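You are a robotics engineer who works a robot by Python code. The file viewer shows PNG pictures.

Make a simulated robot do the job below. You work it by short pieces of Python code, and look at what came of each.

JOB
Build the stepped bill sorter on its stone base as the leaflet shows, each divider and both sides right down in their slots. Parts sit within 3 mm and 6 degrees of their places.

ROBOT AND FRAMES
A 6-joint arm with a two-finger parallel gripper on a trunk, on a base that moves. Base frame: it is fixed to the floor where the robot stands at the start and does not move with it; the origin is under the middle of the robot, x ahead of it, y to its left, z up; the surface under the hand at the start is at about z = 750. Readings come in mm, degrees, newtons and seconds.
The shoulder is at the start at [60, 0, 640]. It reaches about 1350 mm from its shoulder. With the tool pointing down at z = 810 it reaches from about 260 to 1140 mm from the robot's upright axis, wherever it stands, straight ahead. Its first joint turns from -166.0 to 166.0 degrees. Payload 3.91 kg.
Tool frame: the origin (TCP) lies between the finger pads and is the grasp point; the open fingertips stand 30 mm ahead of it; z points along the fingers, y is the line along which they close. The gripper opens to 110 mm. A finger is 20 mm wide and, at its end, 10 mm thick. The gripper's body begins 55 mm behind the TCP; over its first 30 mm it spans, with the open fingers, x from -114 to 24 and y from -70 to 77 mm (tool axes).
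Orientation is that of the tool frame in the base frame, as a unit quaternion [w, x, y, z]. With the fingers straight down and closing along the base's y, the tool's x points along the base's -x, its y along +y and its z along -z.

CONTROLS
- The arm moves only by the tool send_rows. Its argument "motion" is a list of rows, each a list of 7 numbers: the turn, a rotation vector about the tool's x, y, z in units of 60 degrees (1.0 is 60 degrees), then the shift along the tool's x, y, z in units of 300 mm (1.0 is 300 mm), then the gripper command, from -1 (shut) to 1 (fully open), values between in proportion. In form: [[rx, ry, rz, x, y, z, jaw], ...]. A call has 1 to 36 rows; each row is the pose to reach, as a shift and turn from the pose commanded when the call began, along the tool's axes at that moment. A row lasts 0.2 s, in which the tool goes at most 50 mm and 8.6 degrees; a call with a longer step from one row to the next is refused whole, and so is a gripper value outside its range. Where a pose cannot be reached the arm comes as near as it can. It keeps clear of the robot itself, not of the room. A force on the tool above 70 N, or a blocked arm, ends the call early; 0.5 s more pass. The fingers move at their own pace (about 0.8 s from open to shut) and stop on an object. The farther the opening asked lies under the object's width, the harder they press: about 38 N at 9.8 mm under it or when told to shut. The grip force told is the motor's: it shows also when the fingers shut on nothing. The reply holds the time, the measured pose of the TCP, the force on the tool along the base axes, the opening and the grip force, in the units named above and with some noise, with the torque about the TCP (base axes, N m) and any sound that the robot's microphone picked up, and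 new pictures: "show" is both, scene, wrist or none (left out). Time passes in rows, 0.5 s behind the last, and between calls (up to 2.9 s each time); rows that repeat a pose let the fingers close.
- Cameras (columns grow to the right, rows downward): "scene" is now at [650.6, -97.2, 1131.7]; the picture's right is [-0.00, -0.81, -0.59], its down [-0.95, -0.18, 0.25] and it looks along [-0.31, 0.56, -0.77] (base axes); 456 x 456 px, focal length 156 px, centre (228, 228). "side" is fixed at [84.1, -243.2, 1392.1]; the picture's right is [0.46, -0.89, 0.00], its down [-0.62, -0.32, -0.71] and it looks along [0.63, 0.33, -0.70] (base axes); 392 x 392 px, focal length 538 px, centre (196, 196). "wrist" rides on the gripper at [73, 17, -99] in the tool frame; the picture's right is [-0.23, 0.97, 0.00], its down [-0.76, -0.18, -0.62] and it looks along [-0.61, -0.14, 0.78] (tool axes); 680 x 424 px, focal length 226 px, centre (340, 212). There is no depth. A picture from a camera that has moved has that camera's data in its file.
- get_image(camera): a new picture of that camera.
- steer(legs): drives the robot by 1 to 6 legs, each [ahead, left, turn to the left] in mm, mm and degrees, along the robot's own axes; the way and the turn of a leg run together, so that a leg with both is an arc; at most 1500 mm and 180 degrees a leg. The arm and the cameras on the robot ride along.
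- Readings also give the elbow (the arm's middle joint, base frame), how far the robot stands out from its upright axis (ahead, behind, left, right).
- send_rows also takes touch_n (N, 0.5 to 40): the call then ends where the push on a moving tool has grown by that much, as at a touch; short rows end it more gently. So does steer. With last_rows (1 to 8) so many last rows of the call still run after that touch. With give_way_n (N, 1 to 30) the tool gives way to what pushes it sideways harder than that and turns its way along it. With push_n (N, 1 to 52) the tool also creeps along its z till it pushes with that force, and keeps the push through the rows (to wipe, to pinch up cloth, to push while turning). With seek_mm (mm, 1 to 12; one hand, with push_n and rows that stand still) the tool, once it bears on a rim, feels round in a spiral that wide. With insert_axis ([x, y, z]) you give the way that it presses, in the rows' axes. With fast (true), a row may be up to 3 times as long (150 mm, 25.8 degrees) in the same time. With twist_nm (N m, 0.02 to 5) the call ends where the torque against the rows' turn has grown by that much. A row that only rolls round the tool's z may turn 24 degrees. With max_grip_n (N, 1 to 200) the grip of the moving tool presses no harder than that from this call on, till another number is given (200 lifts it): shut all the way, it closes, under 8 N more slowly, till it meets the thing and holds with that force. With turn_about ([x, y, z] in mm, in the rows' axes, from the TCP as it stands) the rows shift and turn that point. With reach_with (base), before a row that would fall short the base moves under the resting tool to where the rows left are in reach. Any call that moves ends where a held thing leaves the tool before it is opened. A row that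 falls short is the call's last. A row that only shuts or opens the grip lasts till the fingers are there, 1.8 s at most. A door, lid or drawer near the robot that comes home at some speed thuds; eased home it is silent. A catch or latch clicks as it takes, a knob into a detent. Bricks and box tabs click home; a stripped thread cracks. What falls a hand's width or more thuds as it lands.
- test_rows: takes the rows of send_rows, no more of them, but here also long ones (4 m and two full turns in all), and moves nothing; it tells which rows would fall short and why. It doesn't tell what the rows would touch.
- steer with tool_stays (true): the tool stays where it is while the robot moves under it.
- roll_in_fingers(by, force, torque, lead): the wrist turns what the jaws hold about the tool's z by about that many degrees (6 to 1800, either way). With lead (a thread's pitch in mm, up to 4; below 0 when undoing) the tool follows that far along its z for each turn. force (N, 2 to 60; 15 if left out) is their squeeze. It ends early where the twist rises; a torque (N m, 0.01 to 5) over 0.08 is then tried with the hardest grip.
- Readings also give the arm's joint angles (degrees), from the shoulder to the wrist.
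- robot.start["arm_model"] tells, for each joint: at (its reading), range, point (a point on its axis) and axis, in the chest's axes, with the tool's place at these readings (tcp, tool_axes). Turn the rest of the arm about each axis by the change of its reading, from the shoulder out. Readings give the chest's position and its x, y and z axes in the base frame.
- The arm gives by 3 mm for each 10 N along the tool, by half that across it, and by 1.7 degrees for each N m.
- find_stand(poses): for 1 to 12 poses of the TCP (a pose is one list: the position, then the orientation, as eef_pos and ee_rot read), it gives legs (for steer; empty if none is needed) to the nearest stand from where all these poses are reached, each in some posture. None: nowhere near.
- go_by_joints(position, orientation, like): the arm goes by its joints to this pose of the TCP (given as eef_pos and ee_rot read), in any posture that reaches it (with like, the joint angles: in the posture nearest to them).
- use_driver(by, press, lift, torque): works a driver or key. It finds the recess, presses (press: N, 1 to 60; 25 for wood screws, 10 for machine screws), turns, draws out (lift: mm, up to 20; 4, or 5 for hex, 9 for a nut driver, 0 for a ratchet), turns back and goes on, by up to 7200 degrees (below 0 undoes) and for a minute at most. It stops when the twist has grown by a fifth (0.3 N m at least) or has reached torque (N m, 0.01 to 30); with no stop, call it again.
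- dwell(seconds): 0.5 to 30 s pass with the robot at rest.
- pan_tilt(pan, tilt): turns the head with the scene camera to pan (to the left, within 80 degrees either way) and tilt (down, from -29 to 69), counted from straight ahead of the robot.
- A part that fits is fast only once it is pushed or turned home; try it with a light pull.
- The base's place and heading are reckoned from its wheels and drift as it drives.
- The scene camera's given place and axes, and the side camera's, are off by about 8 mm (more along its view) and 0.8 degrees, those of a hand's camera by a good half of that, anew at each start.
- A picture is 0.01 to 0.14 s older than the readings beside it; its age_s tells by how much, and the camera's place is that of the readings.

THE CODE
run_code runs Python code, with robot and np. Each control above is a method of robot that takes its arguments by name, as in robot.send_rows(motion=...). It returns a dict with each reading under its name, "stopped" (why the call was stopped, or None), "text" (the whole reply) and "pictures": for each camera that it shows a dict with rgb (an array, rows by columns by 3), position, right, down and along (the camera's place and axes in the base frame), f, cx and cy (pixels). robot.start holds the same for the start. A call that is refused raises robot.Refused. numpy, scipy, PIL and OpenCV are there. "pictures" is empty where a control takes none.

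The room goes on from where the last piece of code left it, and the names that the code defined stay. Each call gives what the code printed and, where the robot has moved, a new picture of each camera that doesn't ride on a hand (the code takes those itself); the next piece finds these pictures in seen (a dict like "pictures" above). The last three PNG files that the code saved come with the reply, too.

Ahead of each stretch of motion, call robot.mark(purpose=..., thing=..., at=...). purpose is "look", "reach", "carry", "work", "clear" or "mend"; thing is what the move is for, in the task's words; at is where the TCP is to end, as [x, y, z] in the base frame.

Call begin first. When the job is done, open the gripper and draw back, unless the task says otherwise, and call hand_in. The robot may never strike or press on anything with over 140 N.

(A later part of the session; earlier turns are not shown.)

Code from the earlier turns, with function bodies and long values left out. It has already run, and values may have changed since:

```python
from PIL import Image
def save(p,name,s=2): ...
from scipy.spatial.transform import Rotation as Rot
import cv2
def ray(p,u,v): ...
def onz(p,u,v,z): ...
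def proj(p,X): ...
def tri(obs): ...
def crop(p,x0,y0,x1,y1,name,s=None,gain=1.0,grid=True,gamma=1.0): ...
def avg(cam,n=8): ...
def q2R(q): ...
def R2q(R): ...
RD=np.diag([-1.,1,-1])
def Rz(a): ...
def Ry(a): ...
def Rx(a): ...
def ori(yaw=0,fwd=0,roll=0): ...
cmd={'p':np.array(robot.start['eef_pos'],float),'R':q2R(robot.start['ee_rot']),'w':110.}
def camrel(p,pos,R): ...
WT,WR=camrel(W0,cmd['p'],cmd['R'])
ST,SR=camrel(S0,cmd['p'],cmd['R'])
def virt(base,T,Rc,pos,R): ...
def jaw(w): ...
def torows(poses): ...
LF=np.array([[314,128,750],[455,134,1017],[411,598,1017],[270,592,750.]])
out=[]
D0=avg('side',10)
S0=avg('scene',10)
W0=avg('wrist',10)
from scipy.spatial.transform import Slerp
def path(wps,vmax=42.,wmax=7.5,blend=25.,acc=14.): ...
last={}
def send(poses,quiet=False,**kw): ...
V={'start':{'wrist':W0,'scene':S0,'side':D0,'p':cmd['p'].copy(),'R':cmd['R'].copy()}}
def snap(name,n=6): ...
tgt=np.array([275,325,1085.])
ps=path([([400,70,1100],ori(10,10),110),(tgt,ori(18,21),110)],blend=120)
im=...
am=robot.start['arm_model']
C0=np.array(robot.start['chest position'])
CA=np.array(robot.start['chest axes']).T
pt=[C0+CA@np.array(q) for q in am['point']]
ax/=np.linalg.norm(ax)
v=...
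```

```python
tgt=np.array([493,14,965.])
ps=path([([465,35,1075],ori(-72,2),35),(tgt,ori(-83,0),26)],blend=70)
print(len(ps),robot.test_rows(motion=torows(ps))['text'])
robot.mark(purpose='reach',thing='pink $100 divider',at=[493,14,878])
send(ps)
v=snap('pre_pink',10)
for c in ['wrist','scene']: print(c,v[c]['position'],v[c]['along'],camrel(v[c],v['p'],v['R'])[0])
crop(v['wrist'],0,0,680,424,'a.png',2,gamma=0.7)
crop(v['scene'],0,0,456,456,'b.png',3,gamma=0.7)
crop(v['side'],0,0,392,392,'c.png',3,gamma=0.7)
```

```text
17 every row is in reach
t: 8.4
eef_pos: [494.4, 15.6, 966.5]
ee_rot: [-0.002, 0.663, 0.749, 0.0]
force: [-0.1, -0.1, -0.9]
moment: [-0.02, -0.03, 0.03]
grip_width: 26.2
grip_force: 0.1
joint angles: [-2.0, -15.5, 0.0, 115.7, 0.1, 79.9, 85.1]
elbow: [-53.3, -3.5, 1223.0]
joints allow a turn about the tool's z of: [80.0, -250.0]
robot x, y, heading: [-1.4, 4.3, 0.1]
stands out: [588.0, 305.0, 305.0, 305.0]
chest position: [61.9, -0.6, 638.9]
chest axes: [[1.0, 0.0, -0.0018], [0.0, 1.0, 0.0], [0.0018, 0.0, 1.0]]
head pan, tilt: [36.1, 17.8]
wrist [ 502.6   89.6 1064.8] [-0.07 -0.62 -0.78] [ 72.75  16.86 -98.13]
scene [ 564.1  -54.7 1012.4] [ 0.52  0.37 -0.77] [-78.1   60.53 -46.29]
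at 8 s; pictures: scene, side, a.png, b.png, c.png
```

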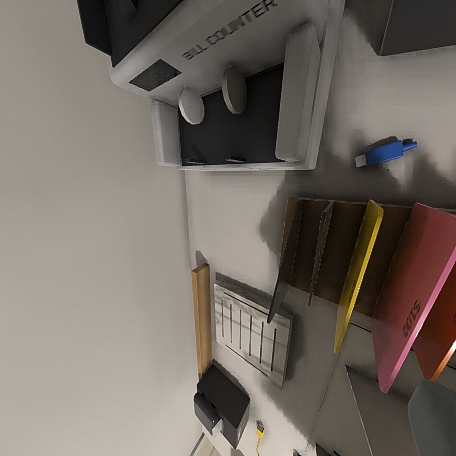

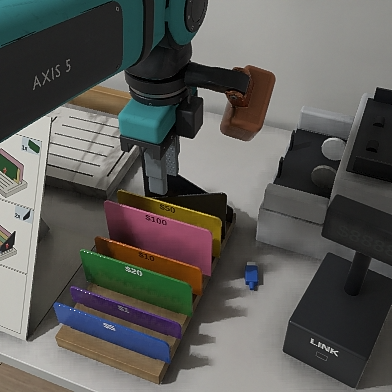

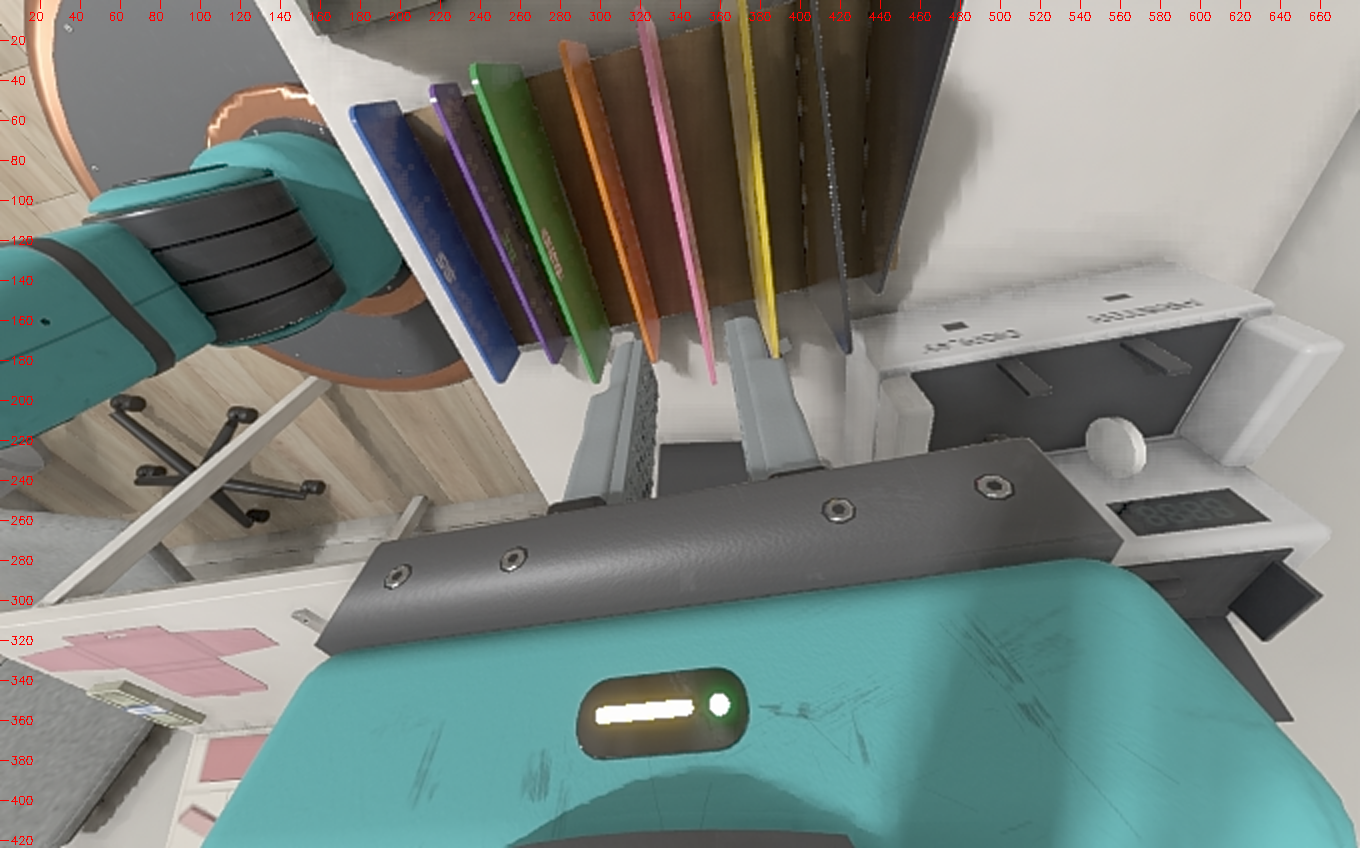

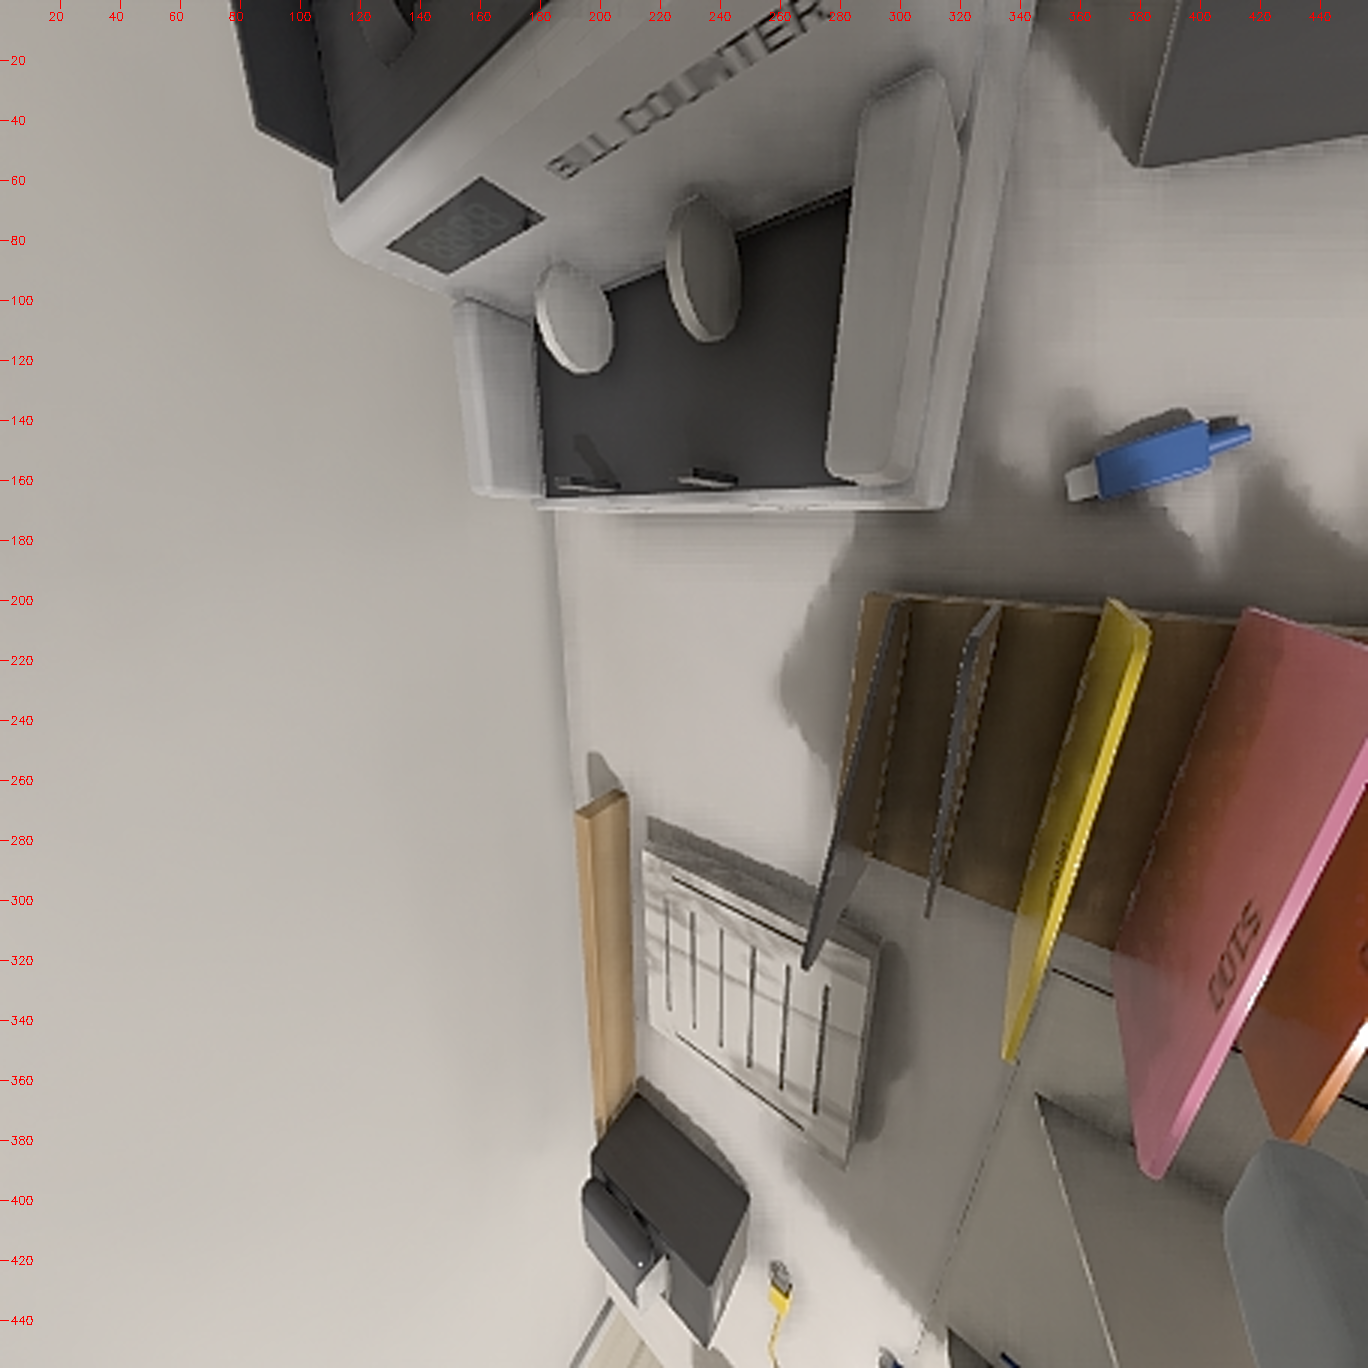

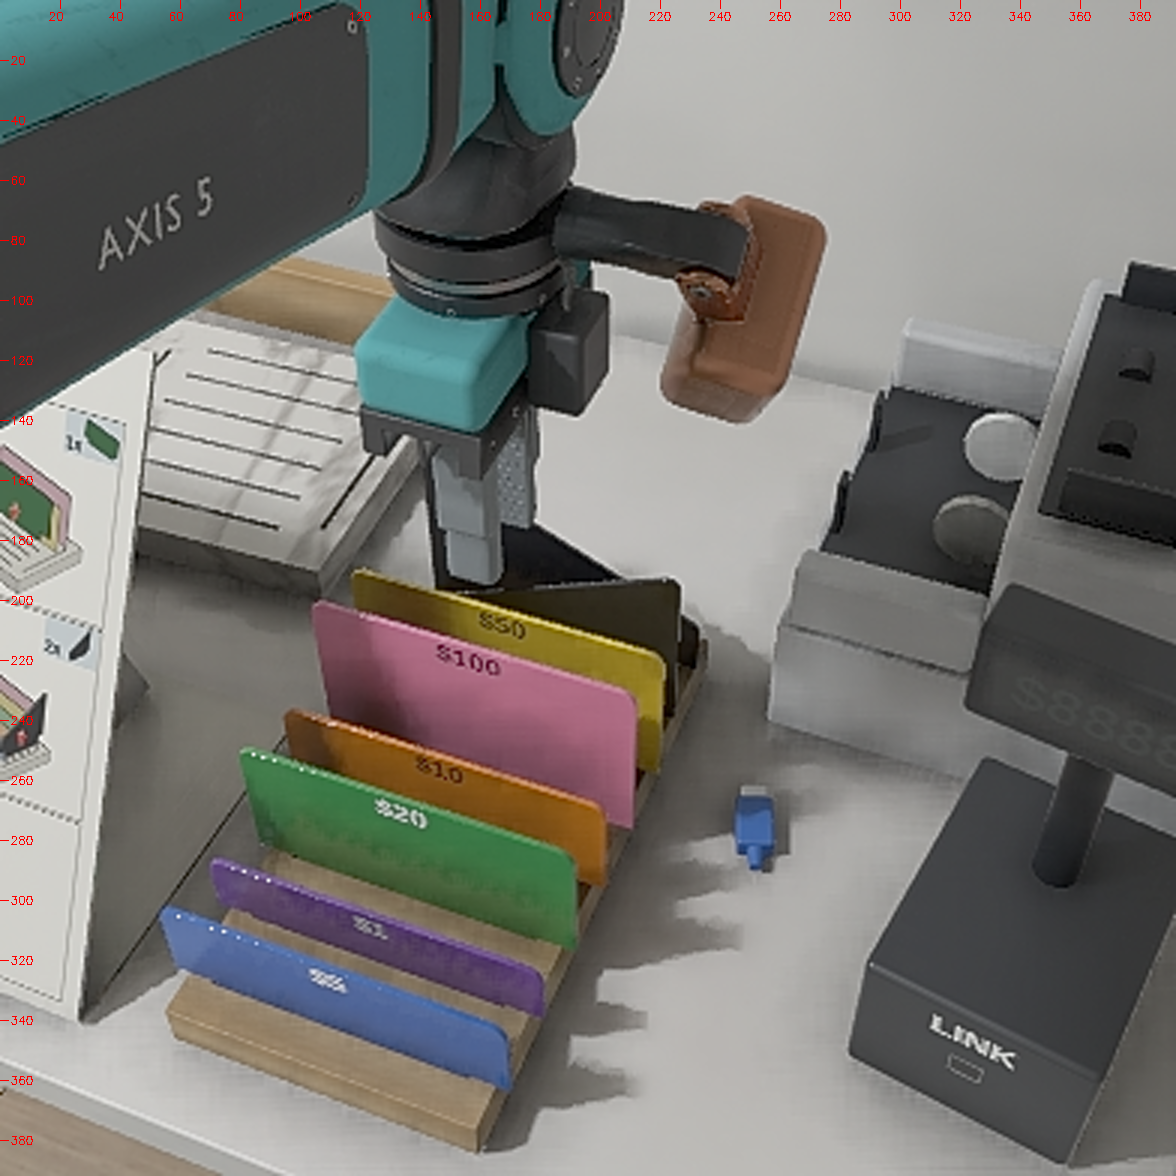

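```python
for i in range(4):
    r=robot.get_image(camera='wrist'); print({k:r[k] for k in r if k not in('pictures','text')}, r['pictures']['wrist']['position'], np.round(r['pictures']['wrist']['along']*1000,1))
v=V['pre_pink']
crop(v['wrist'],165,0,345,200,'a.png',7,gamma=0.7)
crop(v['wrist'],305,0,490,200,'b.png',7,gamma=0.7)
crop(v['scene'],185,255,325,395,'c.png',9,gamma=0.8)
```

```text
{'stopped': None, 'taken': ''} [ 502.6   89.6 1064.8] [ -68.5 -618.3 -782.9]
{'stopped': None, 'taken': ''} [ 502.6   89.6 1064.8] [ -68.5 -618.3 -782.9]
{'stopped': None, 'taken': ''} [ 502.6   89.6 1064.8] [ -68.5 -618.3 -782.9]
{'stopped': None, 'taken': ''} [ 502.6   89.6 1064.8] [ -68.5 -618.3 -782.9]
at 8 s; pictures: a.png, b.png, c.png
```

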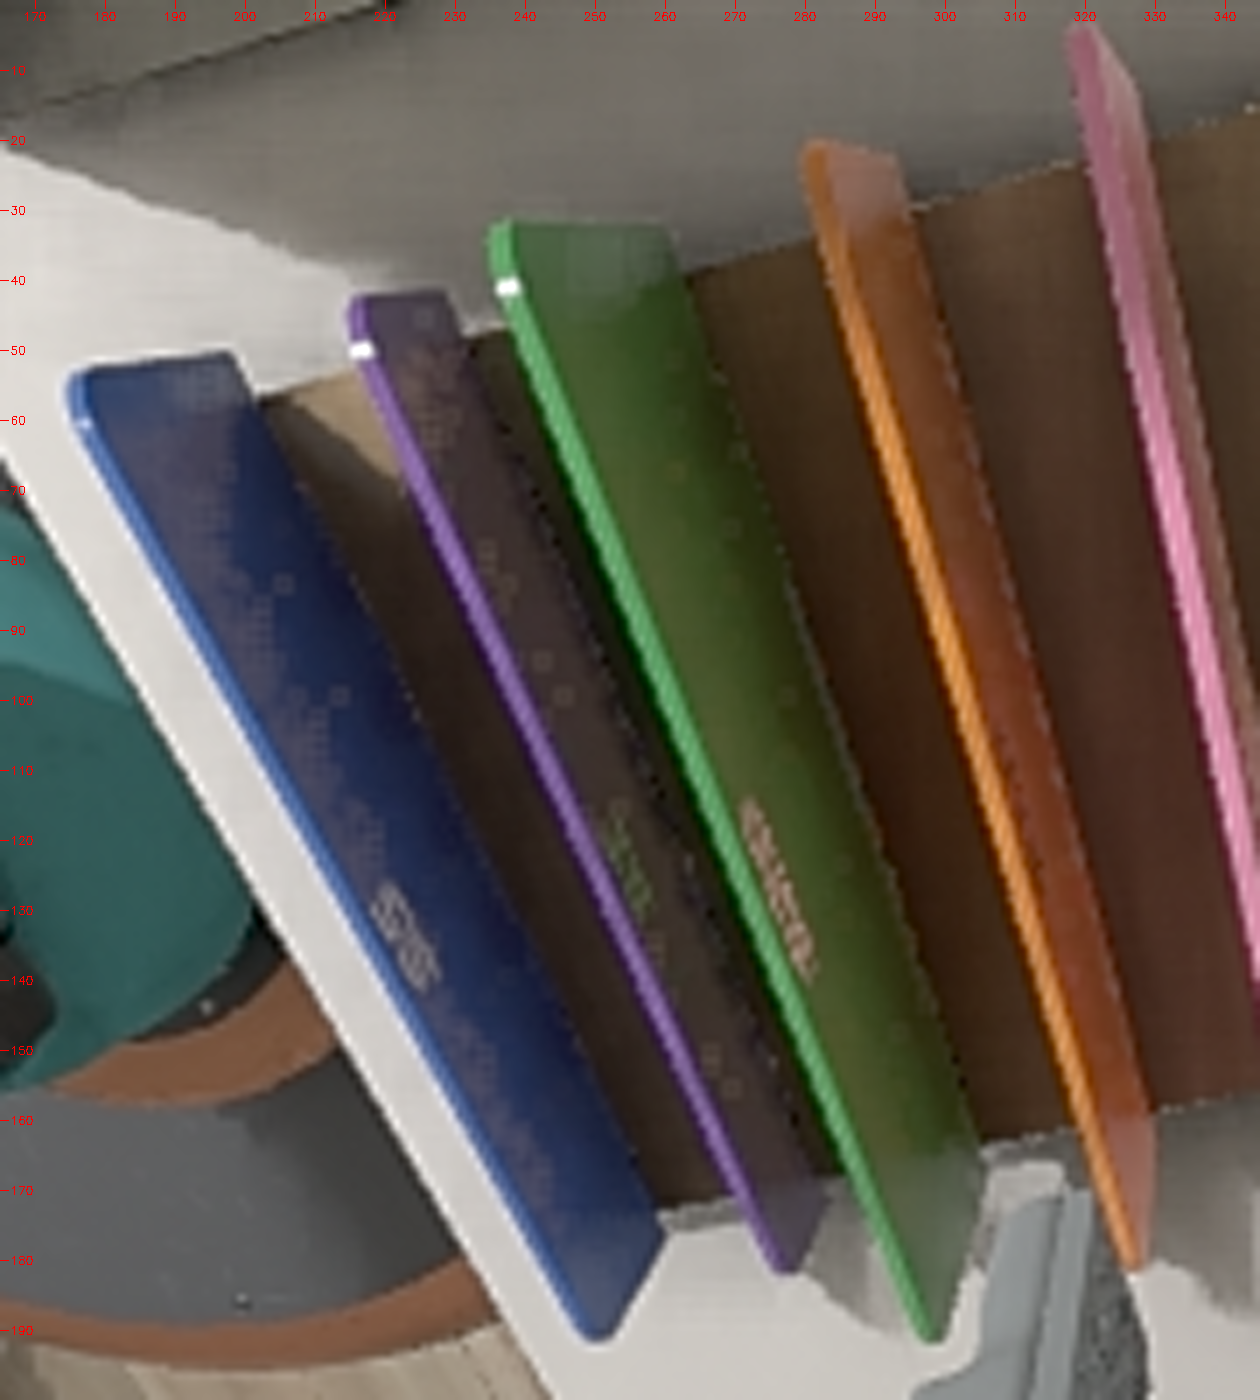

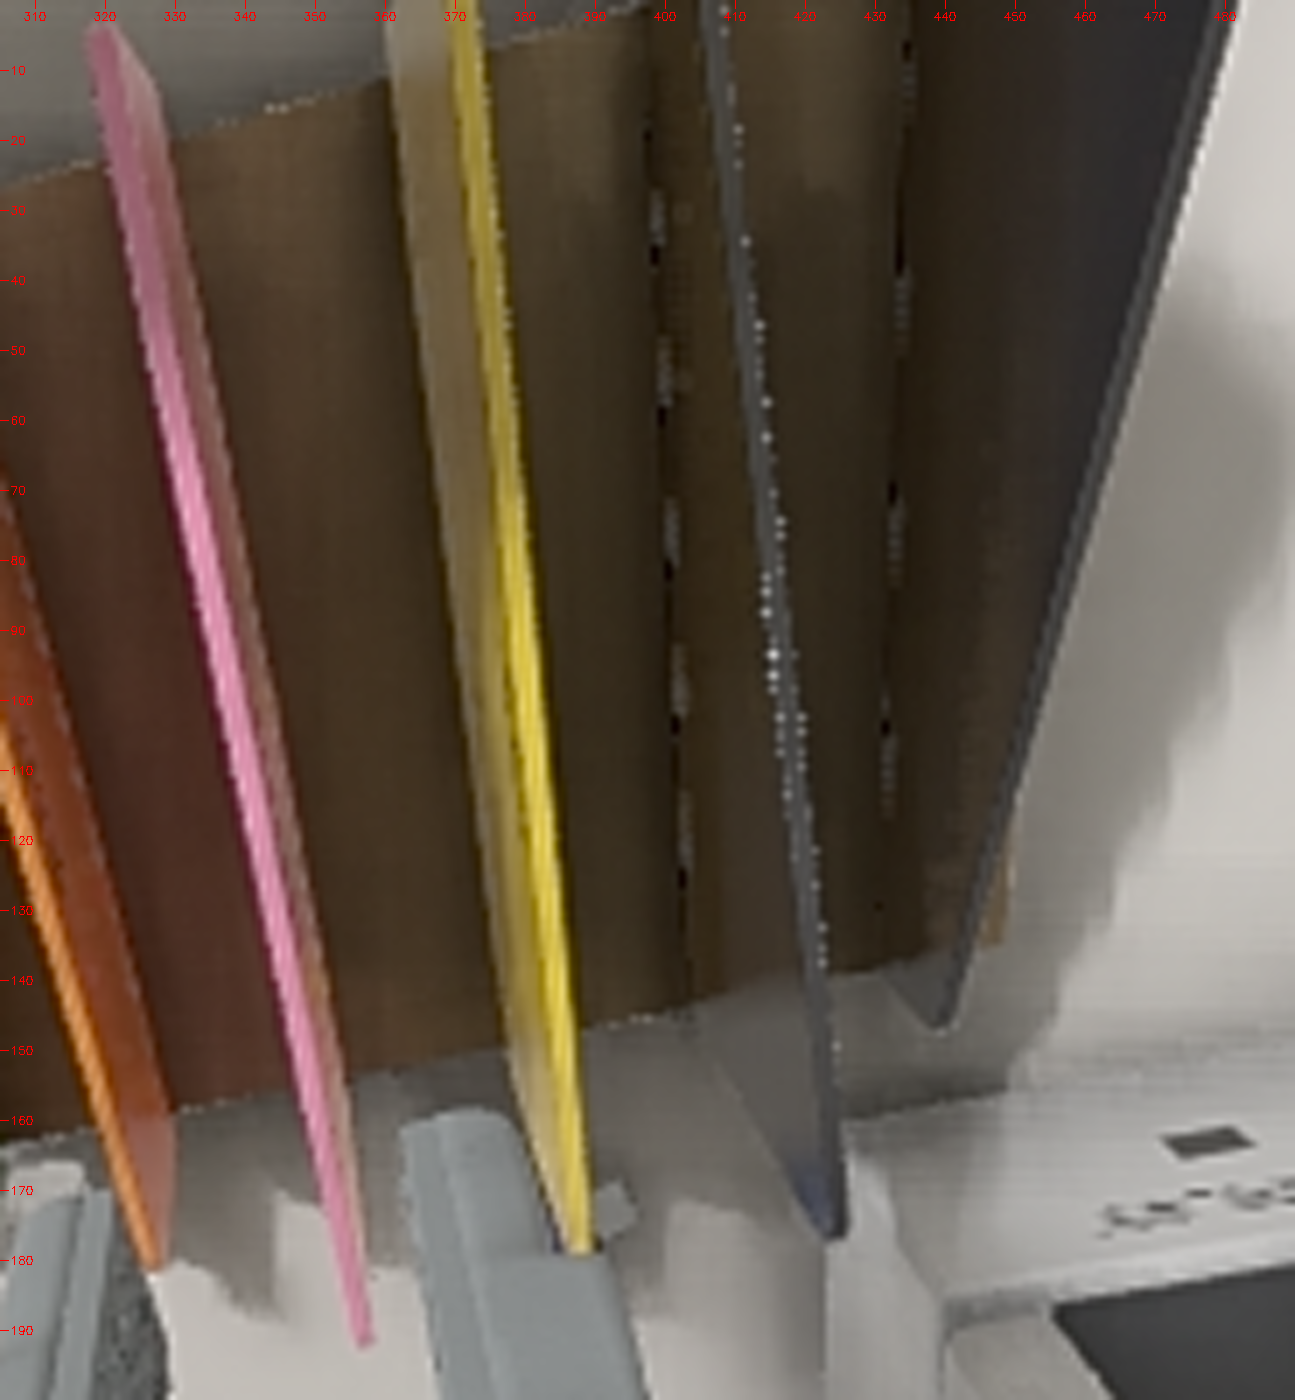

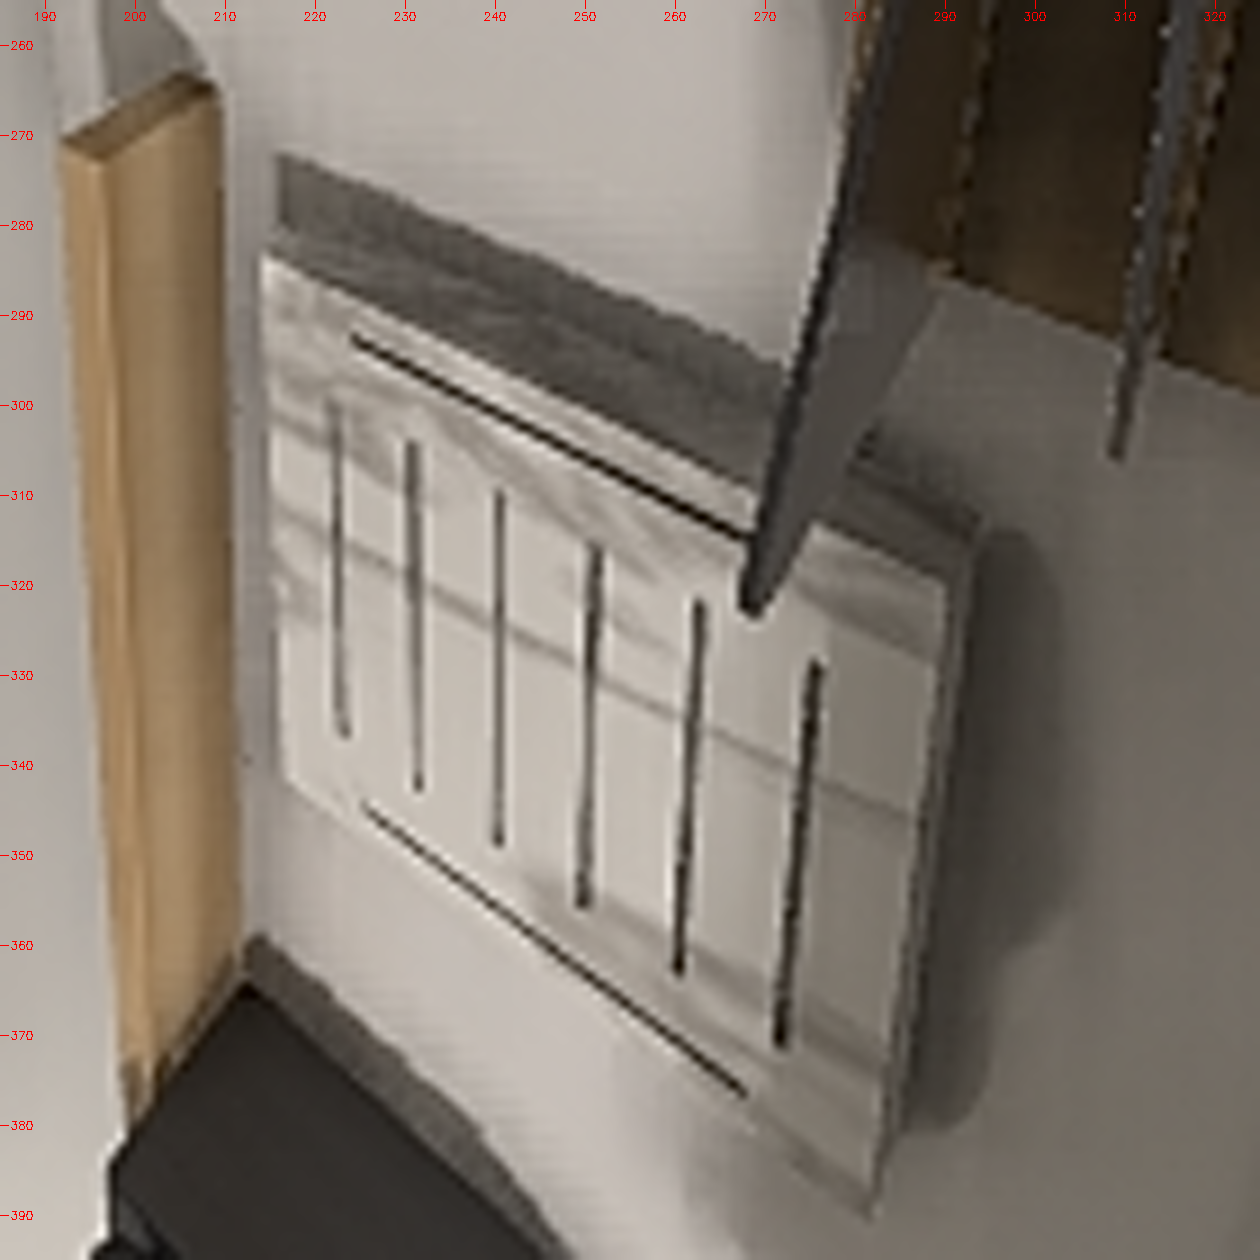

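```python
crop(W0,530,0,680,160,'a.png',8,gamma=0.8)
crop(D0,40,95,180,205,'b.png',9,gamma=0.9)
crop(W0,350,0,570,120,'c.png',6,gamma=0.6)
```

```text
at 8 s; pictures: a.png, b.png, c.png
```

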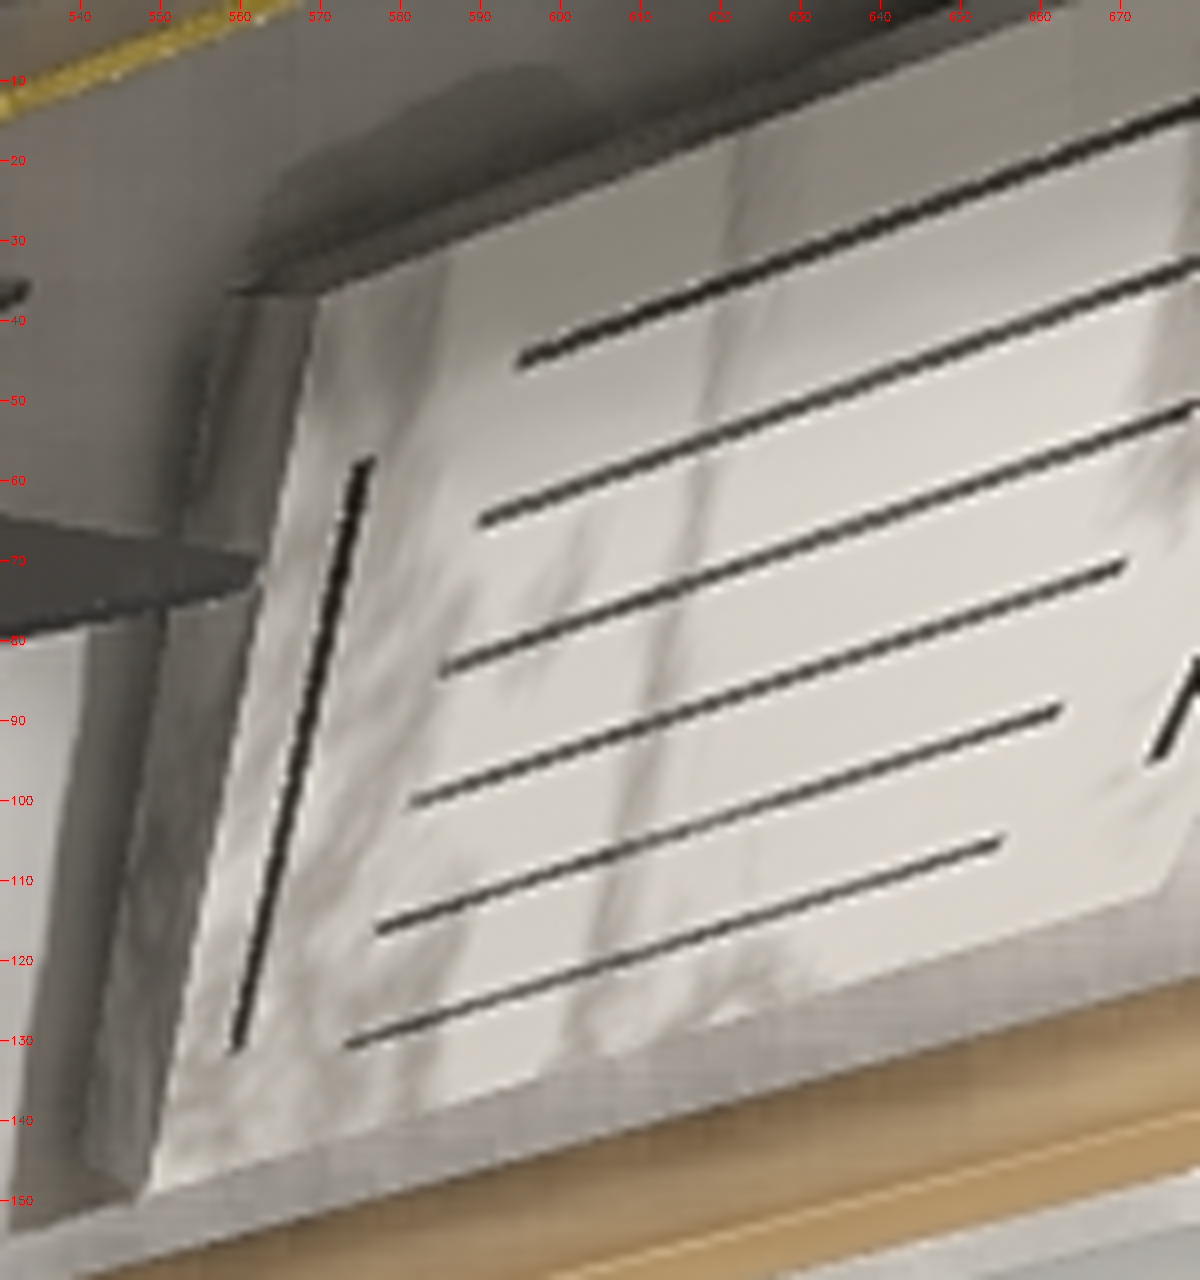

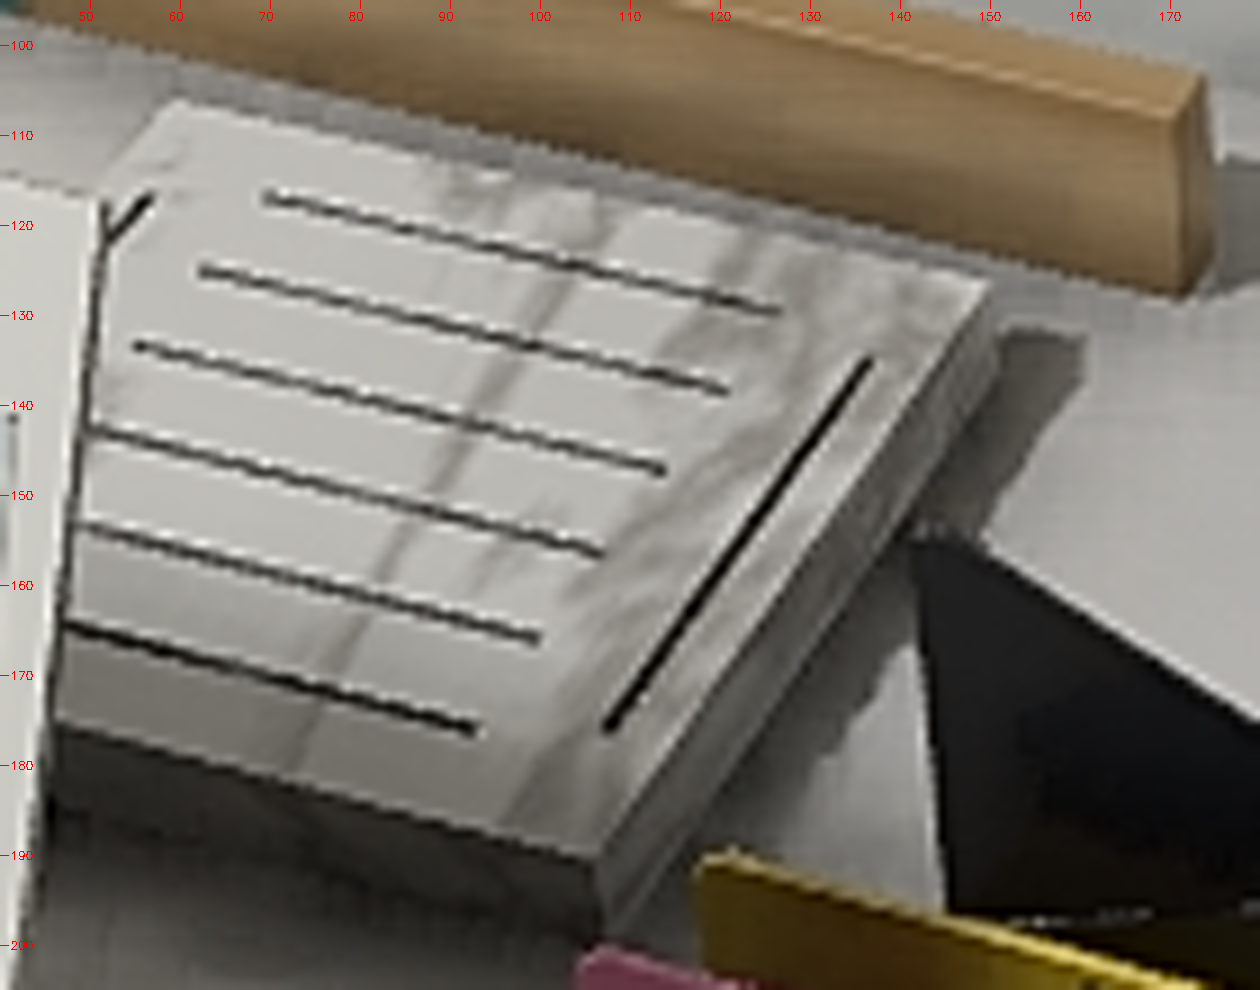

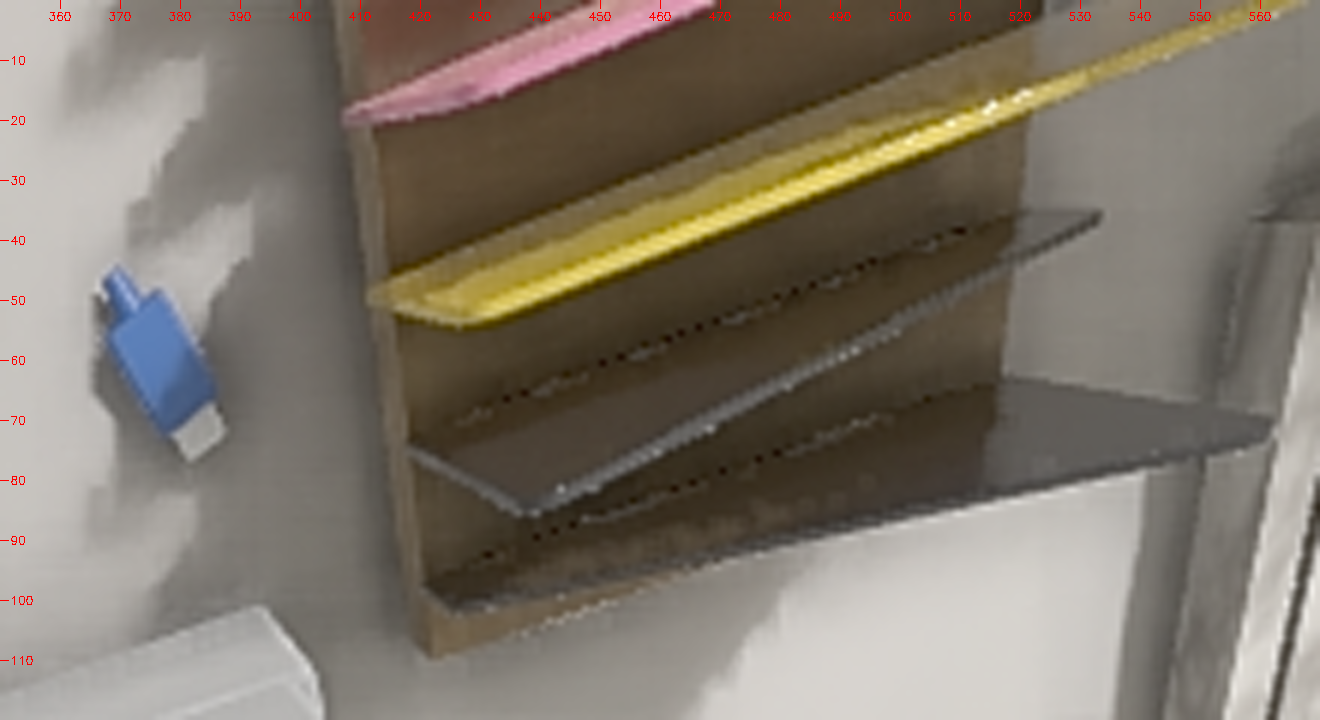

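```python
def camR(p):
    M=np.stack([p['right'],p['down'],p['along']],1); U,_,Vt=np.linalg.svd(M); return U@Vt
for n,v in list(V.items())+[('rs',robot.start['pictures'])]:
    Rw=camR(v['wrist']);print(n,Rw.T@(v['scene']['position']-v['wrist']['position']),Rot.from_matrix(Rw.T@camR(v['scene'])).as_rotvec(degrees=True), v['wrist']['position'])
from scipy.optimize import least_squares
par={};pri={}
def addp(n,v,s): par[n]=float(v);pri[n]=(float(v),s)
for c,(a,b) in {'wrist':(3,.35),'scene':(6,.7),'side':(7,.7)}.items():
    for i in range(3): addp(f'{c}t{i}',0,a);addp(f'{c}r{i}',0,b)
    addp(c+'k',0,0.02);addp(c+'f',0,0.005)
for n,v,s in [('sx',650,50),('sy',275,50),('sz',778,30),('sa',7,5),('sp',26,5),('sl',57,10),('so',80,10),('sh',58,10),('sc',0,3),('sX',88,10),('sY',100,10),
 ('rx',352,50),('ry',15,50),('rz',772,30),('ra',7,5),('rp',36,5),('dw',76,10),('th',3,.5),('rY',70,10),('rX0',-20,10),('rX1',272,15),('tz',750,10),('ew',68,10)]: addp(n,v,s)
names=['blue','purple','green','orange','pink','yellow','s1','s2']
for i,h in enumerate([52,40,76,64,100,88]): addp(f'h{i}',h,15)
for i in range(8): addp(f'l{i}',0,1.5)
def SP(q,a,b,z=0): return np.array([q['sx'],q['sy'],q['sz']])+rz(q['sa'],a,b,z)
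def RP(q,a,b,z=0): return np.array([q['rx'],q['ry'],q['rz']])+rz(q['ra'],a,b,z)
import math
def rz(t,a,b,z):
    c,s=math.cos(math.radians(t)),math.sin(math.radians(t)); return np.array([c*a-s*b,s*a+c*b,z])
slot=lambda i,s:(lambda q:SP(q,(2.5-i)*q['sp'],s*q['sl']))   # i=0 back
sslot=lambda s,e:(lambda q:SP(q,q['sc']+e*q['sh'],s*q['so']))
scor=lambda e,s:(lambda q:SP(q,e*q['sX'],s*q['sY']))
def dv(i,f,s,t): # face f, end s, height fraction t
    return lambda q:RP(q,i*q['rp']+f*q['th']/2+(t*q[f'h{i}']*math.radians(q[f'l{i}']) if t else 0),s*q['dw' if i<6 else 'ew'],t*q[f'h{i}'] if t else 0)
def free(n,X):
    for i in range(3): addp(f'{n}_{i}',X[i],100)
    return lambda q:np.array([q[f'{n}_{i}'] for i in range(3)])
def getcam(q,vn,c):
    p=V[vn][c]
    if 'M' not in p: p['M']=camR(p)
    M=p['M']; pos=p['position']+M@np.array([q[f'{c}t{i}'] for i in range(3)])
    M=M@Rot.from_rotvec(np.radians([q[f'{c}r{i}'] for i in range(3)])).as_matrix()
    if c!='side' and f'{vn}:t0' in q:
        dR=Rot.from_rotvec(np.radians([q[f'{vn}:r{i}'] for i in range(3)])).as_matrix(); o=V[vn]['p']
        pos=o+dR@(pos-o)+np.array([q[f'{vn}:t{i}'] for i in range(3)]); M=dR@M
    return dict(position=pos,M=M,right=M[:,0],down=M[:,1],along=M[:,2],f=p['f']*(1+q[c+'f']),cx=p['cx'],cy=p['cy'],k=q[c+'k'],rgb=p['rgb'])
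def addview(vn,t=.4,r=.08):
    for i in range(3): addp(f'{vn}:t{i}',0,t);addp(f'{vn}:r{i}',0,r)
def prj(c,X):
    d=(np.array(X)-c['position'])@c['M']; n=d[...,:2]/d[...,2:]; n=n*(1+c['k']*(n**2).sum(-1,keepdims=True)); return n*c['f']+[c['cx'],c['cy']]
def ry2(c,u,v):
    m=np.array([u-c['cx'],v-c['cy']])/c['f']; n=m.copy()
    for _ in range(6): n=m/(1+c['k']*(n@n))
    d=c['M']@np.array([n[0],n[1],1]); return c['position'],d/np.linalg.norm(d)
OB=[];OL=[]
def pts(vn,c,x0,y0,s,L,sig=.5):
    for fn,u,v in L: OB.append((vn,c,fn,x0+u/s,y0+v/s,sig))
def lns(vn,c,x0,y0,s,L,sig=.4):
    for f1,f2,UV in L:
        for u,v in UV: OL.append((vn,c,f1,f2,x0+u/s,y0+v/s,sig))
for vn in V: addview(vn)
rc=lambda e,s,top=1:(lambda q:RP(q,q['rX1' if e>0 else 'rX0'],s*q['rY'],0 if top else q['tz']-q['rz']))
LTR=free('LTR',[455,134,1017]);LBR=free('LBR',[314,128,750]);LTL=free('LTL',[411,540,1017])
pts('start','wrist',530,0,8,[(slot(5,-1),517,363),(slot(4,-1),478,523),(slot(3,-1),441,673),(slot(2,-1),410,804),(slot(1,-1),376,931),(slot(0,-1),345,1047),(slot(2,1),1127,565),(slot(1,1),1063,708),(slot(0,1),1003,842),(sslot(-1,-1),364,457),(sslot(-1,1),237,1052),(sslot(1,1),1154,762),(scor(-1,-1),320,297),(scor(1,-1),149,1195),(scor(1,1),1160,889)])
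pts('start','side',40,95,9,[(slot(0,1),263,196),(slot(1,1),199,270),(slot(2,1),133,345),(slot(0,-1),782,312),(slot(1,-1),728,391),(slot(2,-1),667,471),(slot(3,-1),605,554),(slot(4,-1),541,640),(slot(5,-1),477,731),(sslot(-1,-1),607,731),(sslot(-1,1),871,357),(sslot(1,1),152,196),(scor(-1,-1),596,862),(scor(1,-1),992,281),(scor(1,1),175,99),(LTR,103,201)])
pts('pre_pink','scene',185,255,9,[(slot(0,-1),335,398),(slot(1,-1),411,440),(slot(2,-1),500,489),(slot(3,-1),597,545),(slot(4,-1),700,599),(slot(5,-1),817,660),(slot(0,1),344,740),(slot(1,1),419,793),(slot(2,1),498,848),(slot(3,1),583,910),(slot(4,1),679,976),(slot(5,1),780,1050),(sslot(-1,1),352,338),(sslot(1,1),362,803),(sslot(1,-1),747,1096),(scor(1,-1),260,252),(scor(-1,-1),946,585),(scor(-1,1),869,1218),(scor(1,1),283,780)])
pts('start','scene',160,120,6,[(slot(0,1),144,256),(slot(1,1),152,305),(slot(2,1),160,357),(slot(3,1),167,405),(slot(4,1),174,453),(slot(5,1),182,499),(slot(0,-1),299,203),(slot(1,-1),309,262),(slot(2,-1),317,320),(slot(3,-1),323,378),(slot(4,-1),330,434),(slot(5,-1),336,488),(sslot(-1,1),339,204),(sslot(-1,-1),370,470),(sslot(1,1),122,277),(scor(1,-1),354,125),(scor(1,1),97,222),(rc(1,1),517,457),(rc(1,-1),882,437),(dv(5,1,-1,0),884,700),(dv(4,1,-1,0),882,787),(dv(3,1,-1,0),879,873),(dv(2,1,-1,0),877,957),(dv(0,1,-1,0),872,1115),(LTR,30,1037)],.6)
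pts('start','wrist',350,0,6,[(rc(1,-1),430,659),(dv(4,0,-1,0),344,118),(dv(5,0,-1,0),368,297)],.7)
pts('pre_pink','wrist',165,0,7,[(dv(0,1,1,0),232,352),(dv(1,1,1,0),445,290),(dv(2,1,1,0),667,224),(dv(3,1,1,0),897,157),(dv(4,1,1,0),1135,88),(dv(0,1,-1,0),667,1238),(dv(1,1,-1,0),828,1202),(dv(2,1,-1,0),988,1170)])
pts('pre_pink','wrist',305,0,7,[(rc(1,-1),1003,941)])
pts('leaf','wrist',20,0,5,[(rc(-1,-1),66,187),(rc(-1,-1,0),112,152),(rc(-1,1),637,166),(rc(-1,1,0),662,130),(dv(0,-1,-1,0),122,277),(dv(0,-1,1,0),710,251),(dv(1,-1,-1,0),255,407),(dv(1,-1,1,0),790,381),(dv(2,-1,-1,0),363,517),(LBR,786,81),(LTR,842,1190)])
for fn,u,v in [(LTR,1486,89)]: pass
pts('start','side',40,90,4,[(rc(-1,1),62,988),(rc(-1,1,0),73,1024),(rc(-1,-1),477,1143),(rc(-1,-1,0),480,1177),(dv(0,-1,-1,0),520,1095),(dv(1,-1,-1,0),565,998),(dv(2,-1,-1,0),608,909),(dv(3,-1,-1,0),647,826),(dv(4,-1,-1,0),684,746),(dv(5,-1,-1,0),720,671),(dv(0,-1,1,0),78,932)])
pts('start','side',0,100,5,[(LBR,131,1203)])
pts('pre_pink','scene',0,0,3,[(rc(1,-1),864,595),(dv(5,-1,-1,0),1113,599),(dv(4,-1,-1,0),1255,608)],1.0)
top=lambda i:(dv(i,0,-1,1),dv(i,0,1,1))
lns('pre_pink','wrist',165,0,7,[(*top(0),[(135,515),(532,1232)]),(*top(1),[(420,478),(715,1143)]),(*top(2),[(560,420),(880,1210)]),(*top(3),[(880,400),(1070,1052)])])
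lns('pre_pink','wrist',305,0,7,[(*top(4),[(186,480),(300,1020)]),(*top(5),[(477,150),(562,1000)])])
lns('start','wrist',350,0,6,[(*top(5),[(550,287),(1060,87)])])
lns('pre_pink','scene',0,0,3,[(*top(4),[(1340,815),(1200,1078)]),(*top(5),[(1120,725),(1035,985)])],.7)
lns('start','scene',160,120,6,[(*top(5),[(620,738),(780,767)]),(*top(4),[(530,833),(760,883)]),(*top(3),[(560,877),(780,932)]),(*top(2),[(520,960),(760,1040)])],.6)
topb=lambda i:(dv(i,1,-1,1),dv(i,1,1,1))
lns('leaf','wrist',20,0,5,[(*topb(0),[(70,368),(620,345)]),(*topb(1),[(240,474),(730,452)]),(*topb(2),[(300,658),(770,635)]),(*topb(3),[(430,724),(790,707)]),(*topb(4),[(470,874),(810,855)]),(*topb(5),[(560,914),(810,901)])],.5)
lns('start','side',40,90,4,[(*topb(0),[(90,856),(490,998)]),(*topb(1),[(150,790),(540,922)]),(*topb(2),[(190,638),(585,769)]),(*topb(3),[(245,588),(625,705)]),(*topb(4),[(285,442),(665,555)]),(*topb(5),[(335,399),(705,506)])],.5)
def resid(q,detail=False):
    C={};R=[];D=[]
    def gc(vn,c):
        if (vn,c) not in C: C[vn,c]=getcam(q,vn,c)
        return C[vn,c]
    for vn,c,fn,u,v,sg in OB:
        e=prj(gc(vn,c),fn(q))-[u,v]; R+=list(e/sg); D.append((vn,c,'p',round(u),round(v),e))
    for vn,c,f1,f2,u,v,sg in OL:
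        cc=gc(vn,c); A,B=f1(q),f2(q); o,d=ry2(cc,u,v); w=B-A; z=o-A
        t=((z@w)-(z@d)*(w@d))/(w@w-(w@d)**2)
        a,b=prj(cc,np.array([A+t*w,A+(t+.01)*w])); b=b-a; b/=np.hypot(*b)
        e=b[0]*(v-a[1])-b[1]*(u-a[0]); R.append(e/sg); D.append((vn,c,'l',round(u),round(v),np.array([e])))
    return D if detail else np.array(R)
def solve(keys=None,show=True):
    keys=keys or list(par)
    def f(x):
        q=dict(par);q.update(zip(keys,x)); r=resid(q); r=np.sign(r)*np.sqrt(2*2.25*(np.sqrt(1+r*r/2.25)-1))
        return np.r_[r,[(q[k]-pri[k][0])/pri[k][1] for k in keys]]
    s=least_squares(f,[par[k] for k in keys],x_scale='jac',max_nfev=15,diff_step=None)
    par.update(zip(keys,s.x)); sd=dict(zip(keys,np.sqrt(np.diag(np.linalg.inv(s.jac.T@s.jac)))))
    if show:
        print('cost',s.cost*2,len(s.fun)-len(keys)); print('  '.join(f'{k}={par[k]:.3f}±{sd[k]:.2f}' for k in keys if ':' not in k))
        for d in resid(par,True):
            if np.abs(d[-1]).max()>1.1: print(d)
    return sd
sd=solve()
```

```text
start [ 76.14  74.04 126.11] [ 56.16 -83.11 142.3 ] [ 500.5 -140.5 1184.4]
leaf [ 76.28  75.1  125.97] [ 56.19 -83.18 142.26] [ 172.2  309.5 1150.1]
pre_pink [ 76.88  74.53 126.04] [ 56.11 -83.27 142.26] [ 502.6   89.6 1064.8]
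rs [ 76.14  74.04 126.11] [ 56.16 -83.11 142.3 ] [ 500.5 -140.5 1184.4]
cost 83.40410343078409 276
wristt0=-2.952±0.78  wristr0=0.148±0.15  wristt1=-1.789±1.75  wristr1=-0.260±0.11  wristt2=-5.440±1.93  wristr2=0.246±0.11  wristk=-0.000±0.00  wristf=0.000±0.00  scenet0=-1.677±1.90  scener0=0.935±0.17  scenet1=-5.621±1.19  scener1=-0.664±0.19  scenet2=-2.294±2.12  scener2=-0.324±0.14  scenek=-0.004±0.00  scenef=0.003±0.00  sidet0=-3.119±2.67  sider0=0.021±0.14  sidet1=9.475±2.37  sider1=0.016±0.19  sidet2=1.869±3.65  sider2=0.209±0.14  sidek=0.001±0.02  sidef=0.002±0.00  sx=656.010±1.11  sy=291.462±1.76  sz=770.260±2.73  sa=7.727±0.17  sp=27.089±0.16  sl=60.514±0.34  so=83.447±0.51  sh=60.707±0.42  sc=-0.126±0.35  sX=92.062±0.51  sY=96.691±0.56  rx=351.641±0.66  ry=18.874±0.64  rz=766.730±2.41  ra=5.627±0.13  rp=36.107±0.12  dw=79.577±0.22  th=2.482±0.36  rY=73.409±0.28  rX0=-21.372±0.35  rX1=273.818±0.83  tz=744.934±2.49  ew=68.000±10.00  h0=45.566±0.73  h1=34.406±0.80  h2=70.344±0.74  h3=58.442±0.81  h4=94.400±0.75  h5=82.965±0.85  l0=0.356±0.41  l1=-0.250±0.52  l2=0.074±0.26  l3=0.131±0.30  l4=-0.143±0.21  l5=-0.159±0.26  l6=0.000±1.50  l7=0.000±1.50  LTR_0=456.534±1.10  LTR_1=143.347±0.80  LTR_2=1009.333±2.39  LBR_0=307.870±0.87  LBR_1=130.024±0.84  LBR_2=749.170±2.59  LTL_0=411.000±100.00  LTL_1=540.000±100.00  LTL_2=1017.000±100.00
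('pre_pink', 'scene', 'p', 371, 200, array([ 1.59, -0.2 ]))
at 8 s; pictures: none, as the robot has not moved
```

```python
def toolpose(q,vn):
    dR=Rot.from_rotvec(np.radians([q[f'{vn}:r{i}'] for i in range(3)])).as_matrix()
    return V[vn]['p']+np.array([q[f'{vn}:t{i}'] for i in range(3)]), dR@V[vn]['R']
def TP(vn,x,y,z):
    def f(q):
        p,R=toolpose(q,vn); return p+R@np.array([x,y,z])
    return f
def overlay(vn,c,box,segs,name=None,s=6,gamma=.7,gain=1.,ptsl=()):
    crop(V[vn][c],*box,'_t.jpg.bmp',s,gamma=gamma,gain=gain); a=np.array(Image.open('_t.jpg.bmp')); cc=getcam(par,vn,c)
    for sg in segs:
        A,B=sg[:2]; col=sg[2] if len(sg)>2 else (0,255,255)
        if min((A-cc['position'])@cc['along'],(B-cc['position'])@cc['along'])<5: continue
        q=((prj(cc,np.array([A,B]))-box[:2])*s-.5)*16
        cv2.line(a,tuple(int(x) for x in q[0]),tuple(int(x) for x in q[1]),col,1,cv2.LINE_AA,4)
    if name: Image.fromarray(a).save(name)
    return a
def fsegs(vn,w):
    S=[]
    for sg in(-1,1):
        Q=[TP(vn,*x)(par) for x in[(10,sg*w/2,-30),(10,sg*w/2,30),(-10,sg*w/2,30),(-10,sg*w/2,-30)]]
        S+=list(zip(Q[:-1],Q[1:]))+[(Q[1],TP(vn,10,sg*(w/2+10),30)(par))]
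    return S
a=overlay('start','wrist',(220,130,500,250),fsegs('start',110.1),s=5)
b=overlay('pre_pink','wrist',(220,130,500,250),fsegs('pre_pink',26.2),s=5)
Image.fromarray(np.vstack([a,b])).save('a.png')
a=overlay('start','side',(260,30,320,110),fsegs('start',110.1),s=10)
b=overlay('pre_pink','side',(130,130,190,210),fsegs('pre_pink',26.2),s=10)
Image.fromarray(np.hstack([a,b])).save('b.png')
```

```text
at 8 s; pictures: a.png, b.png
```

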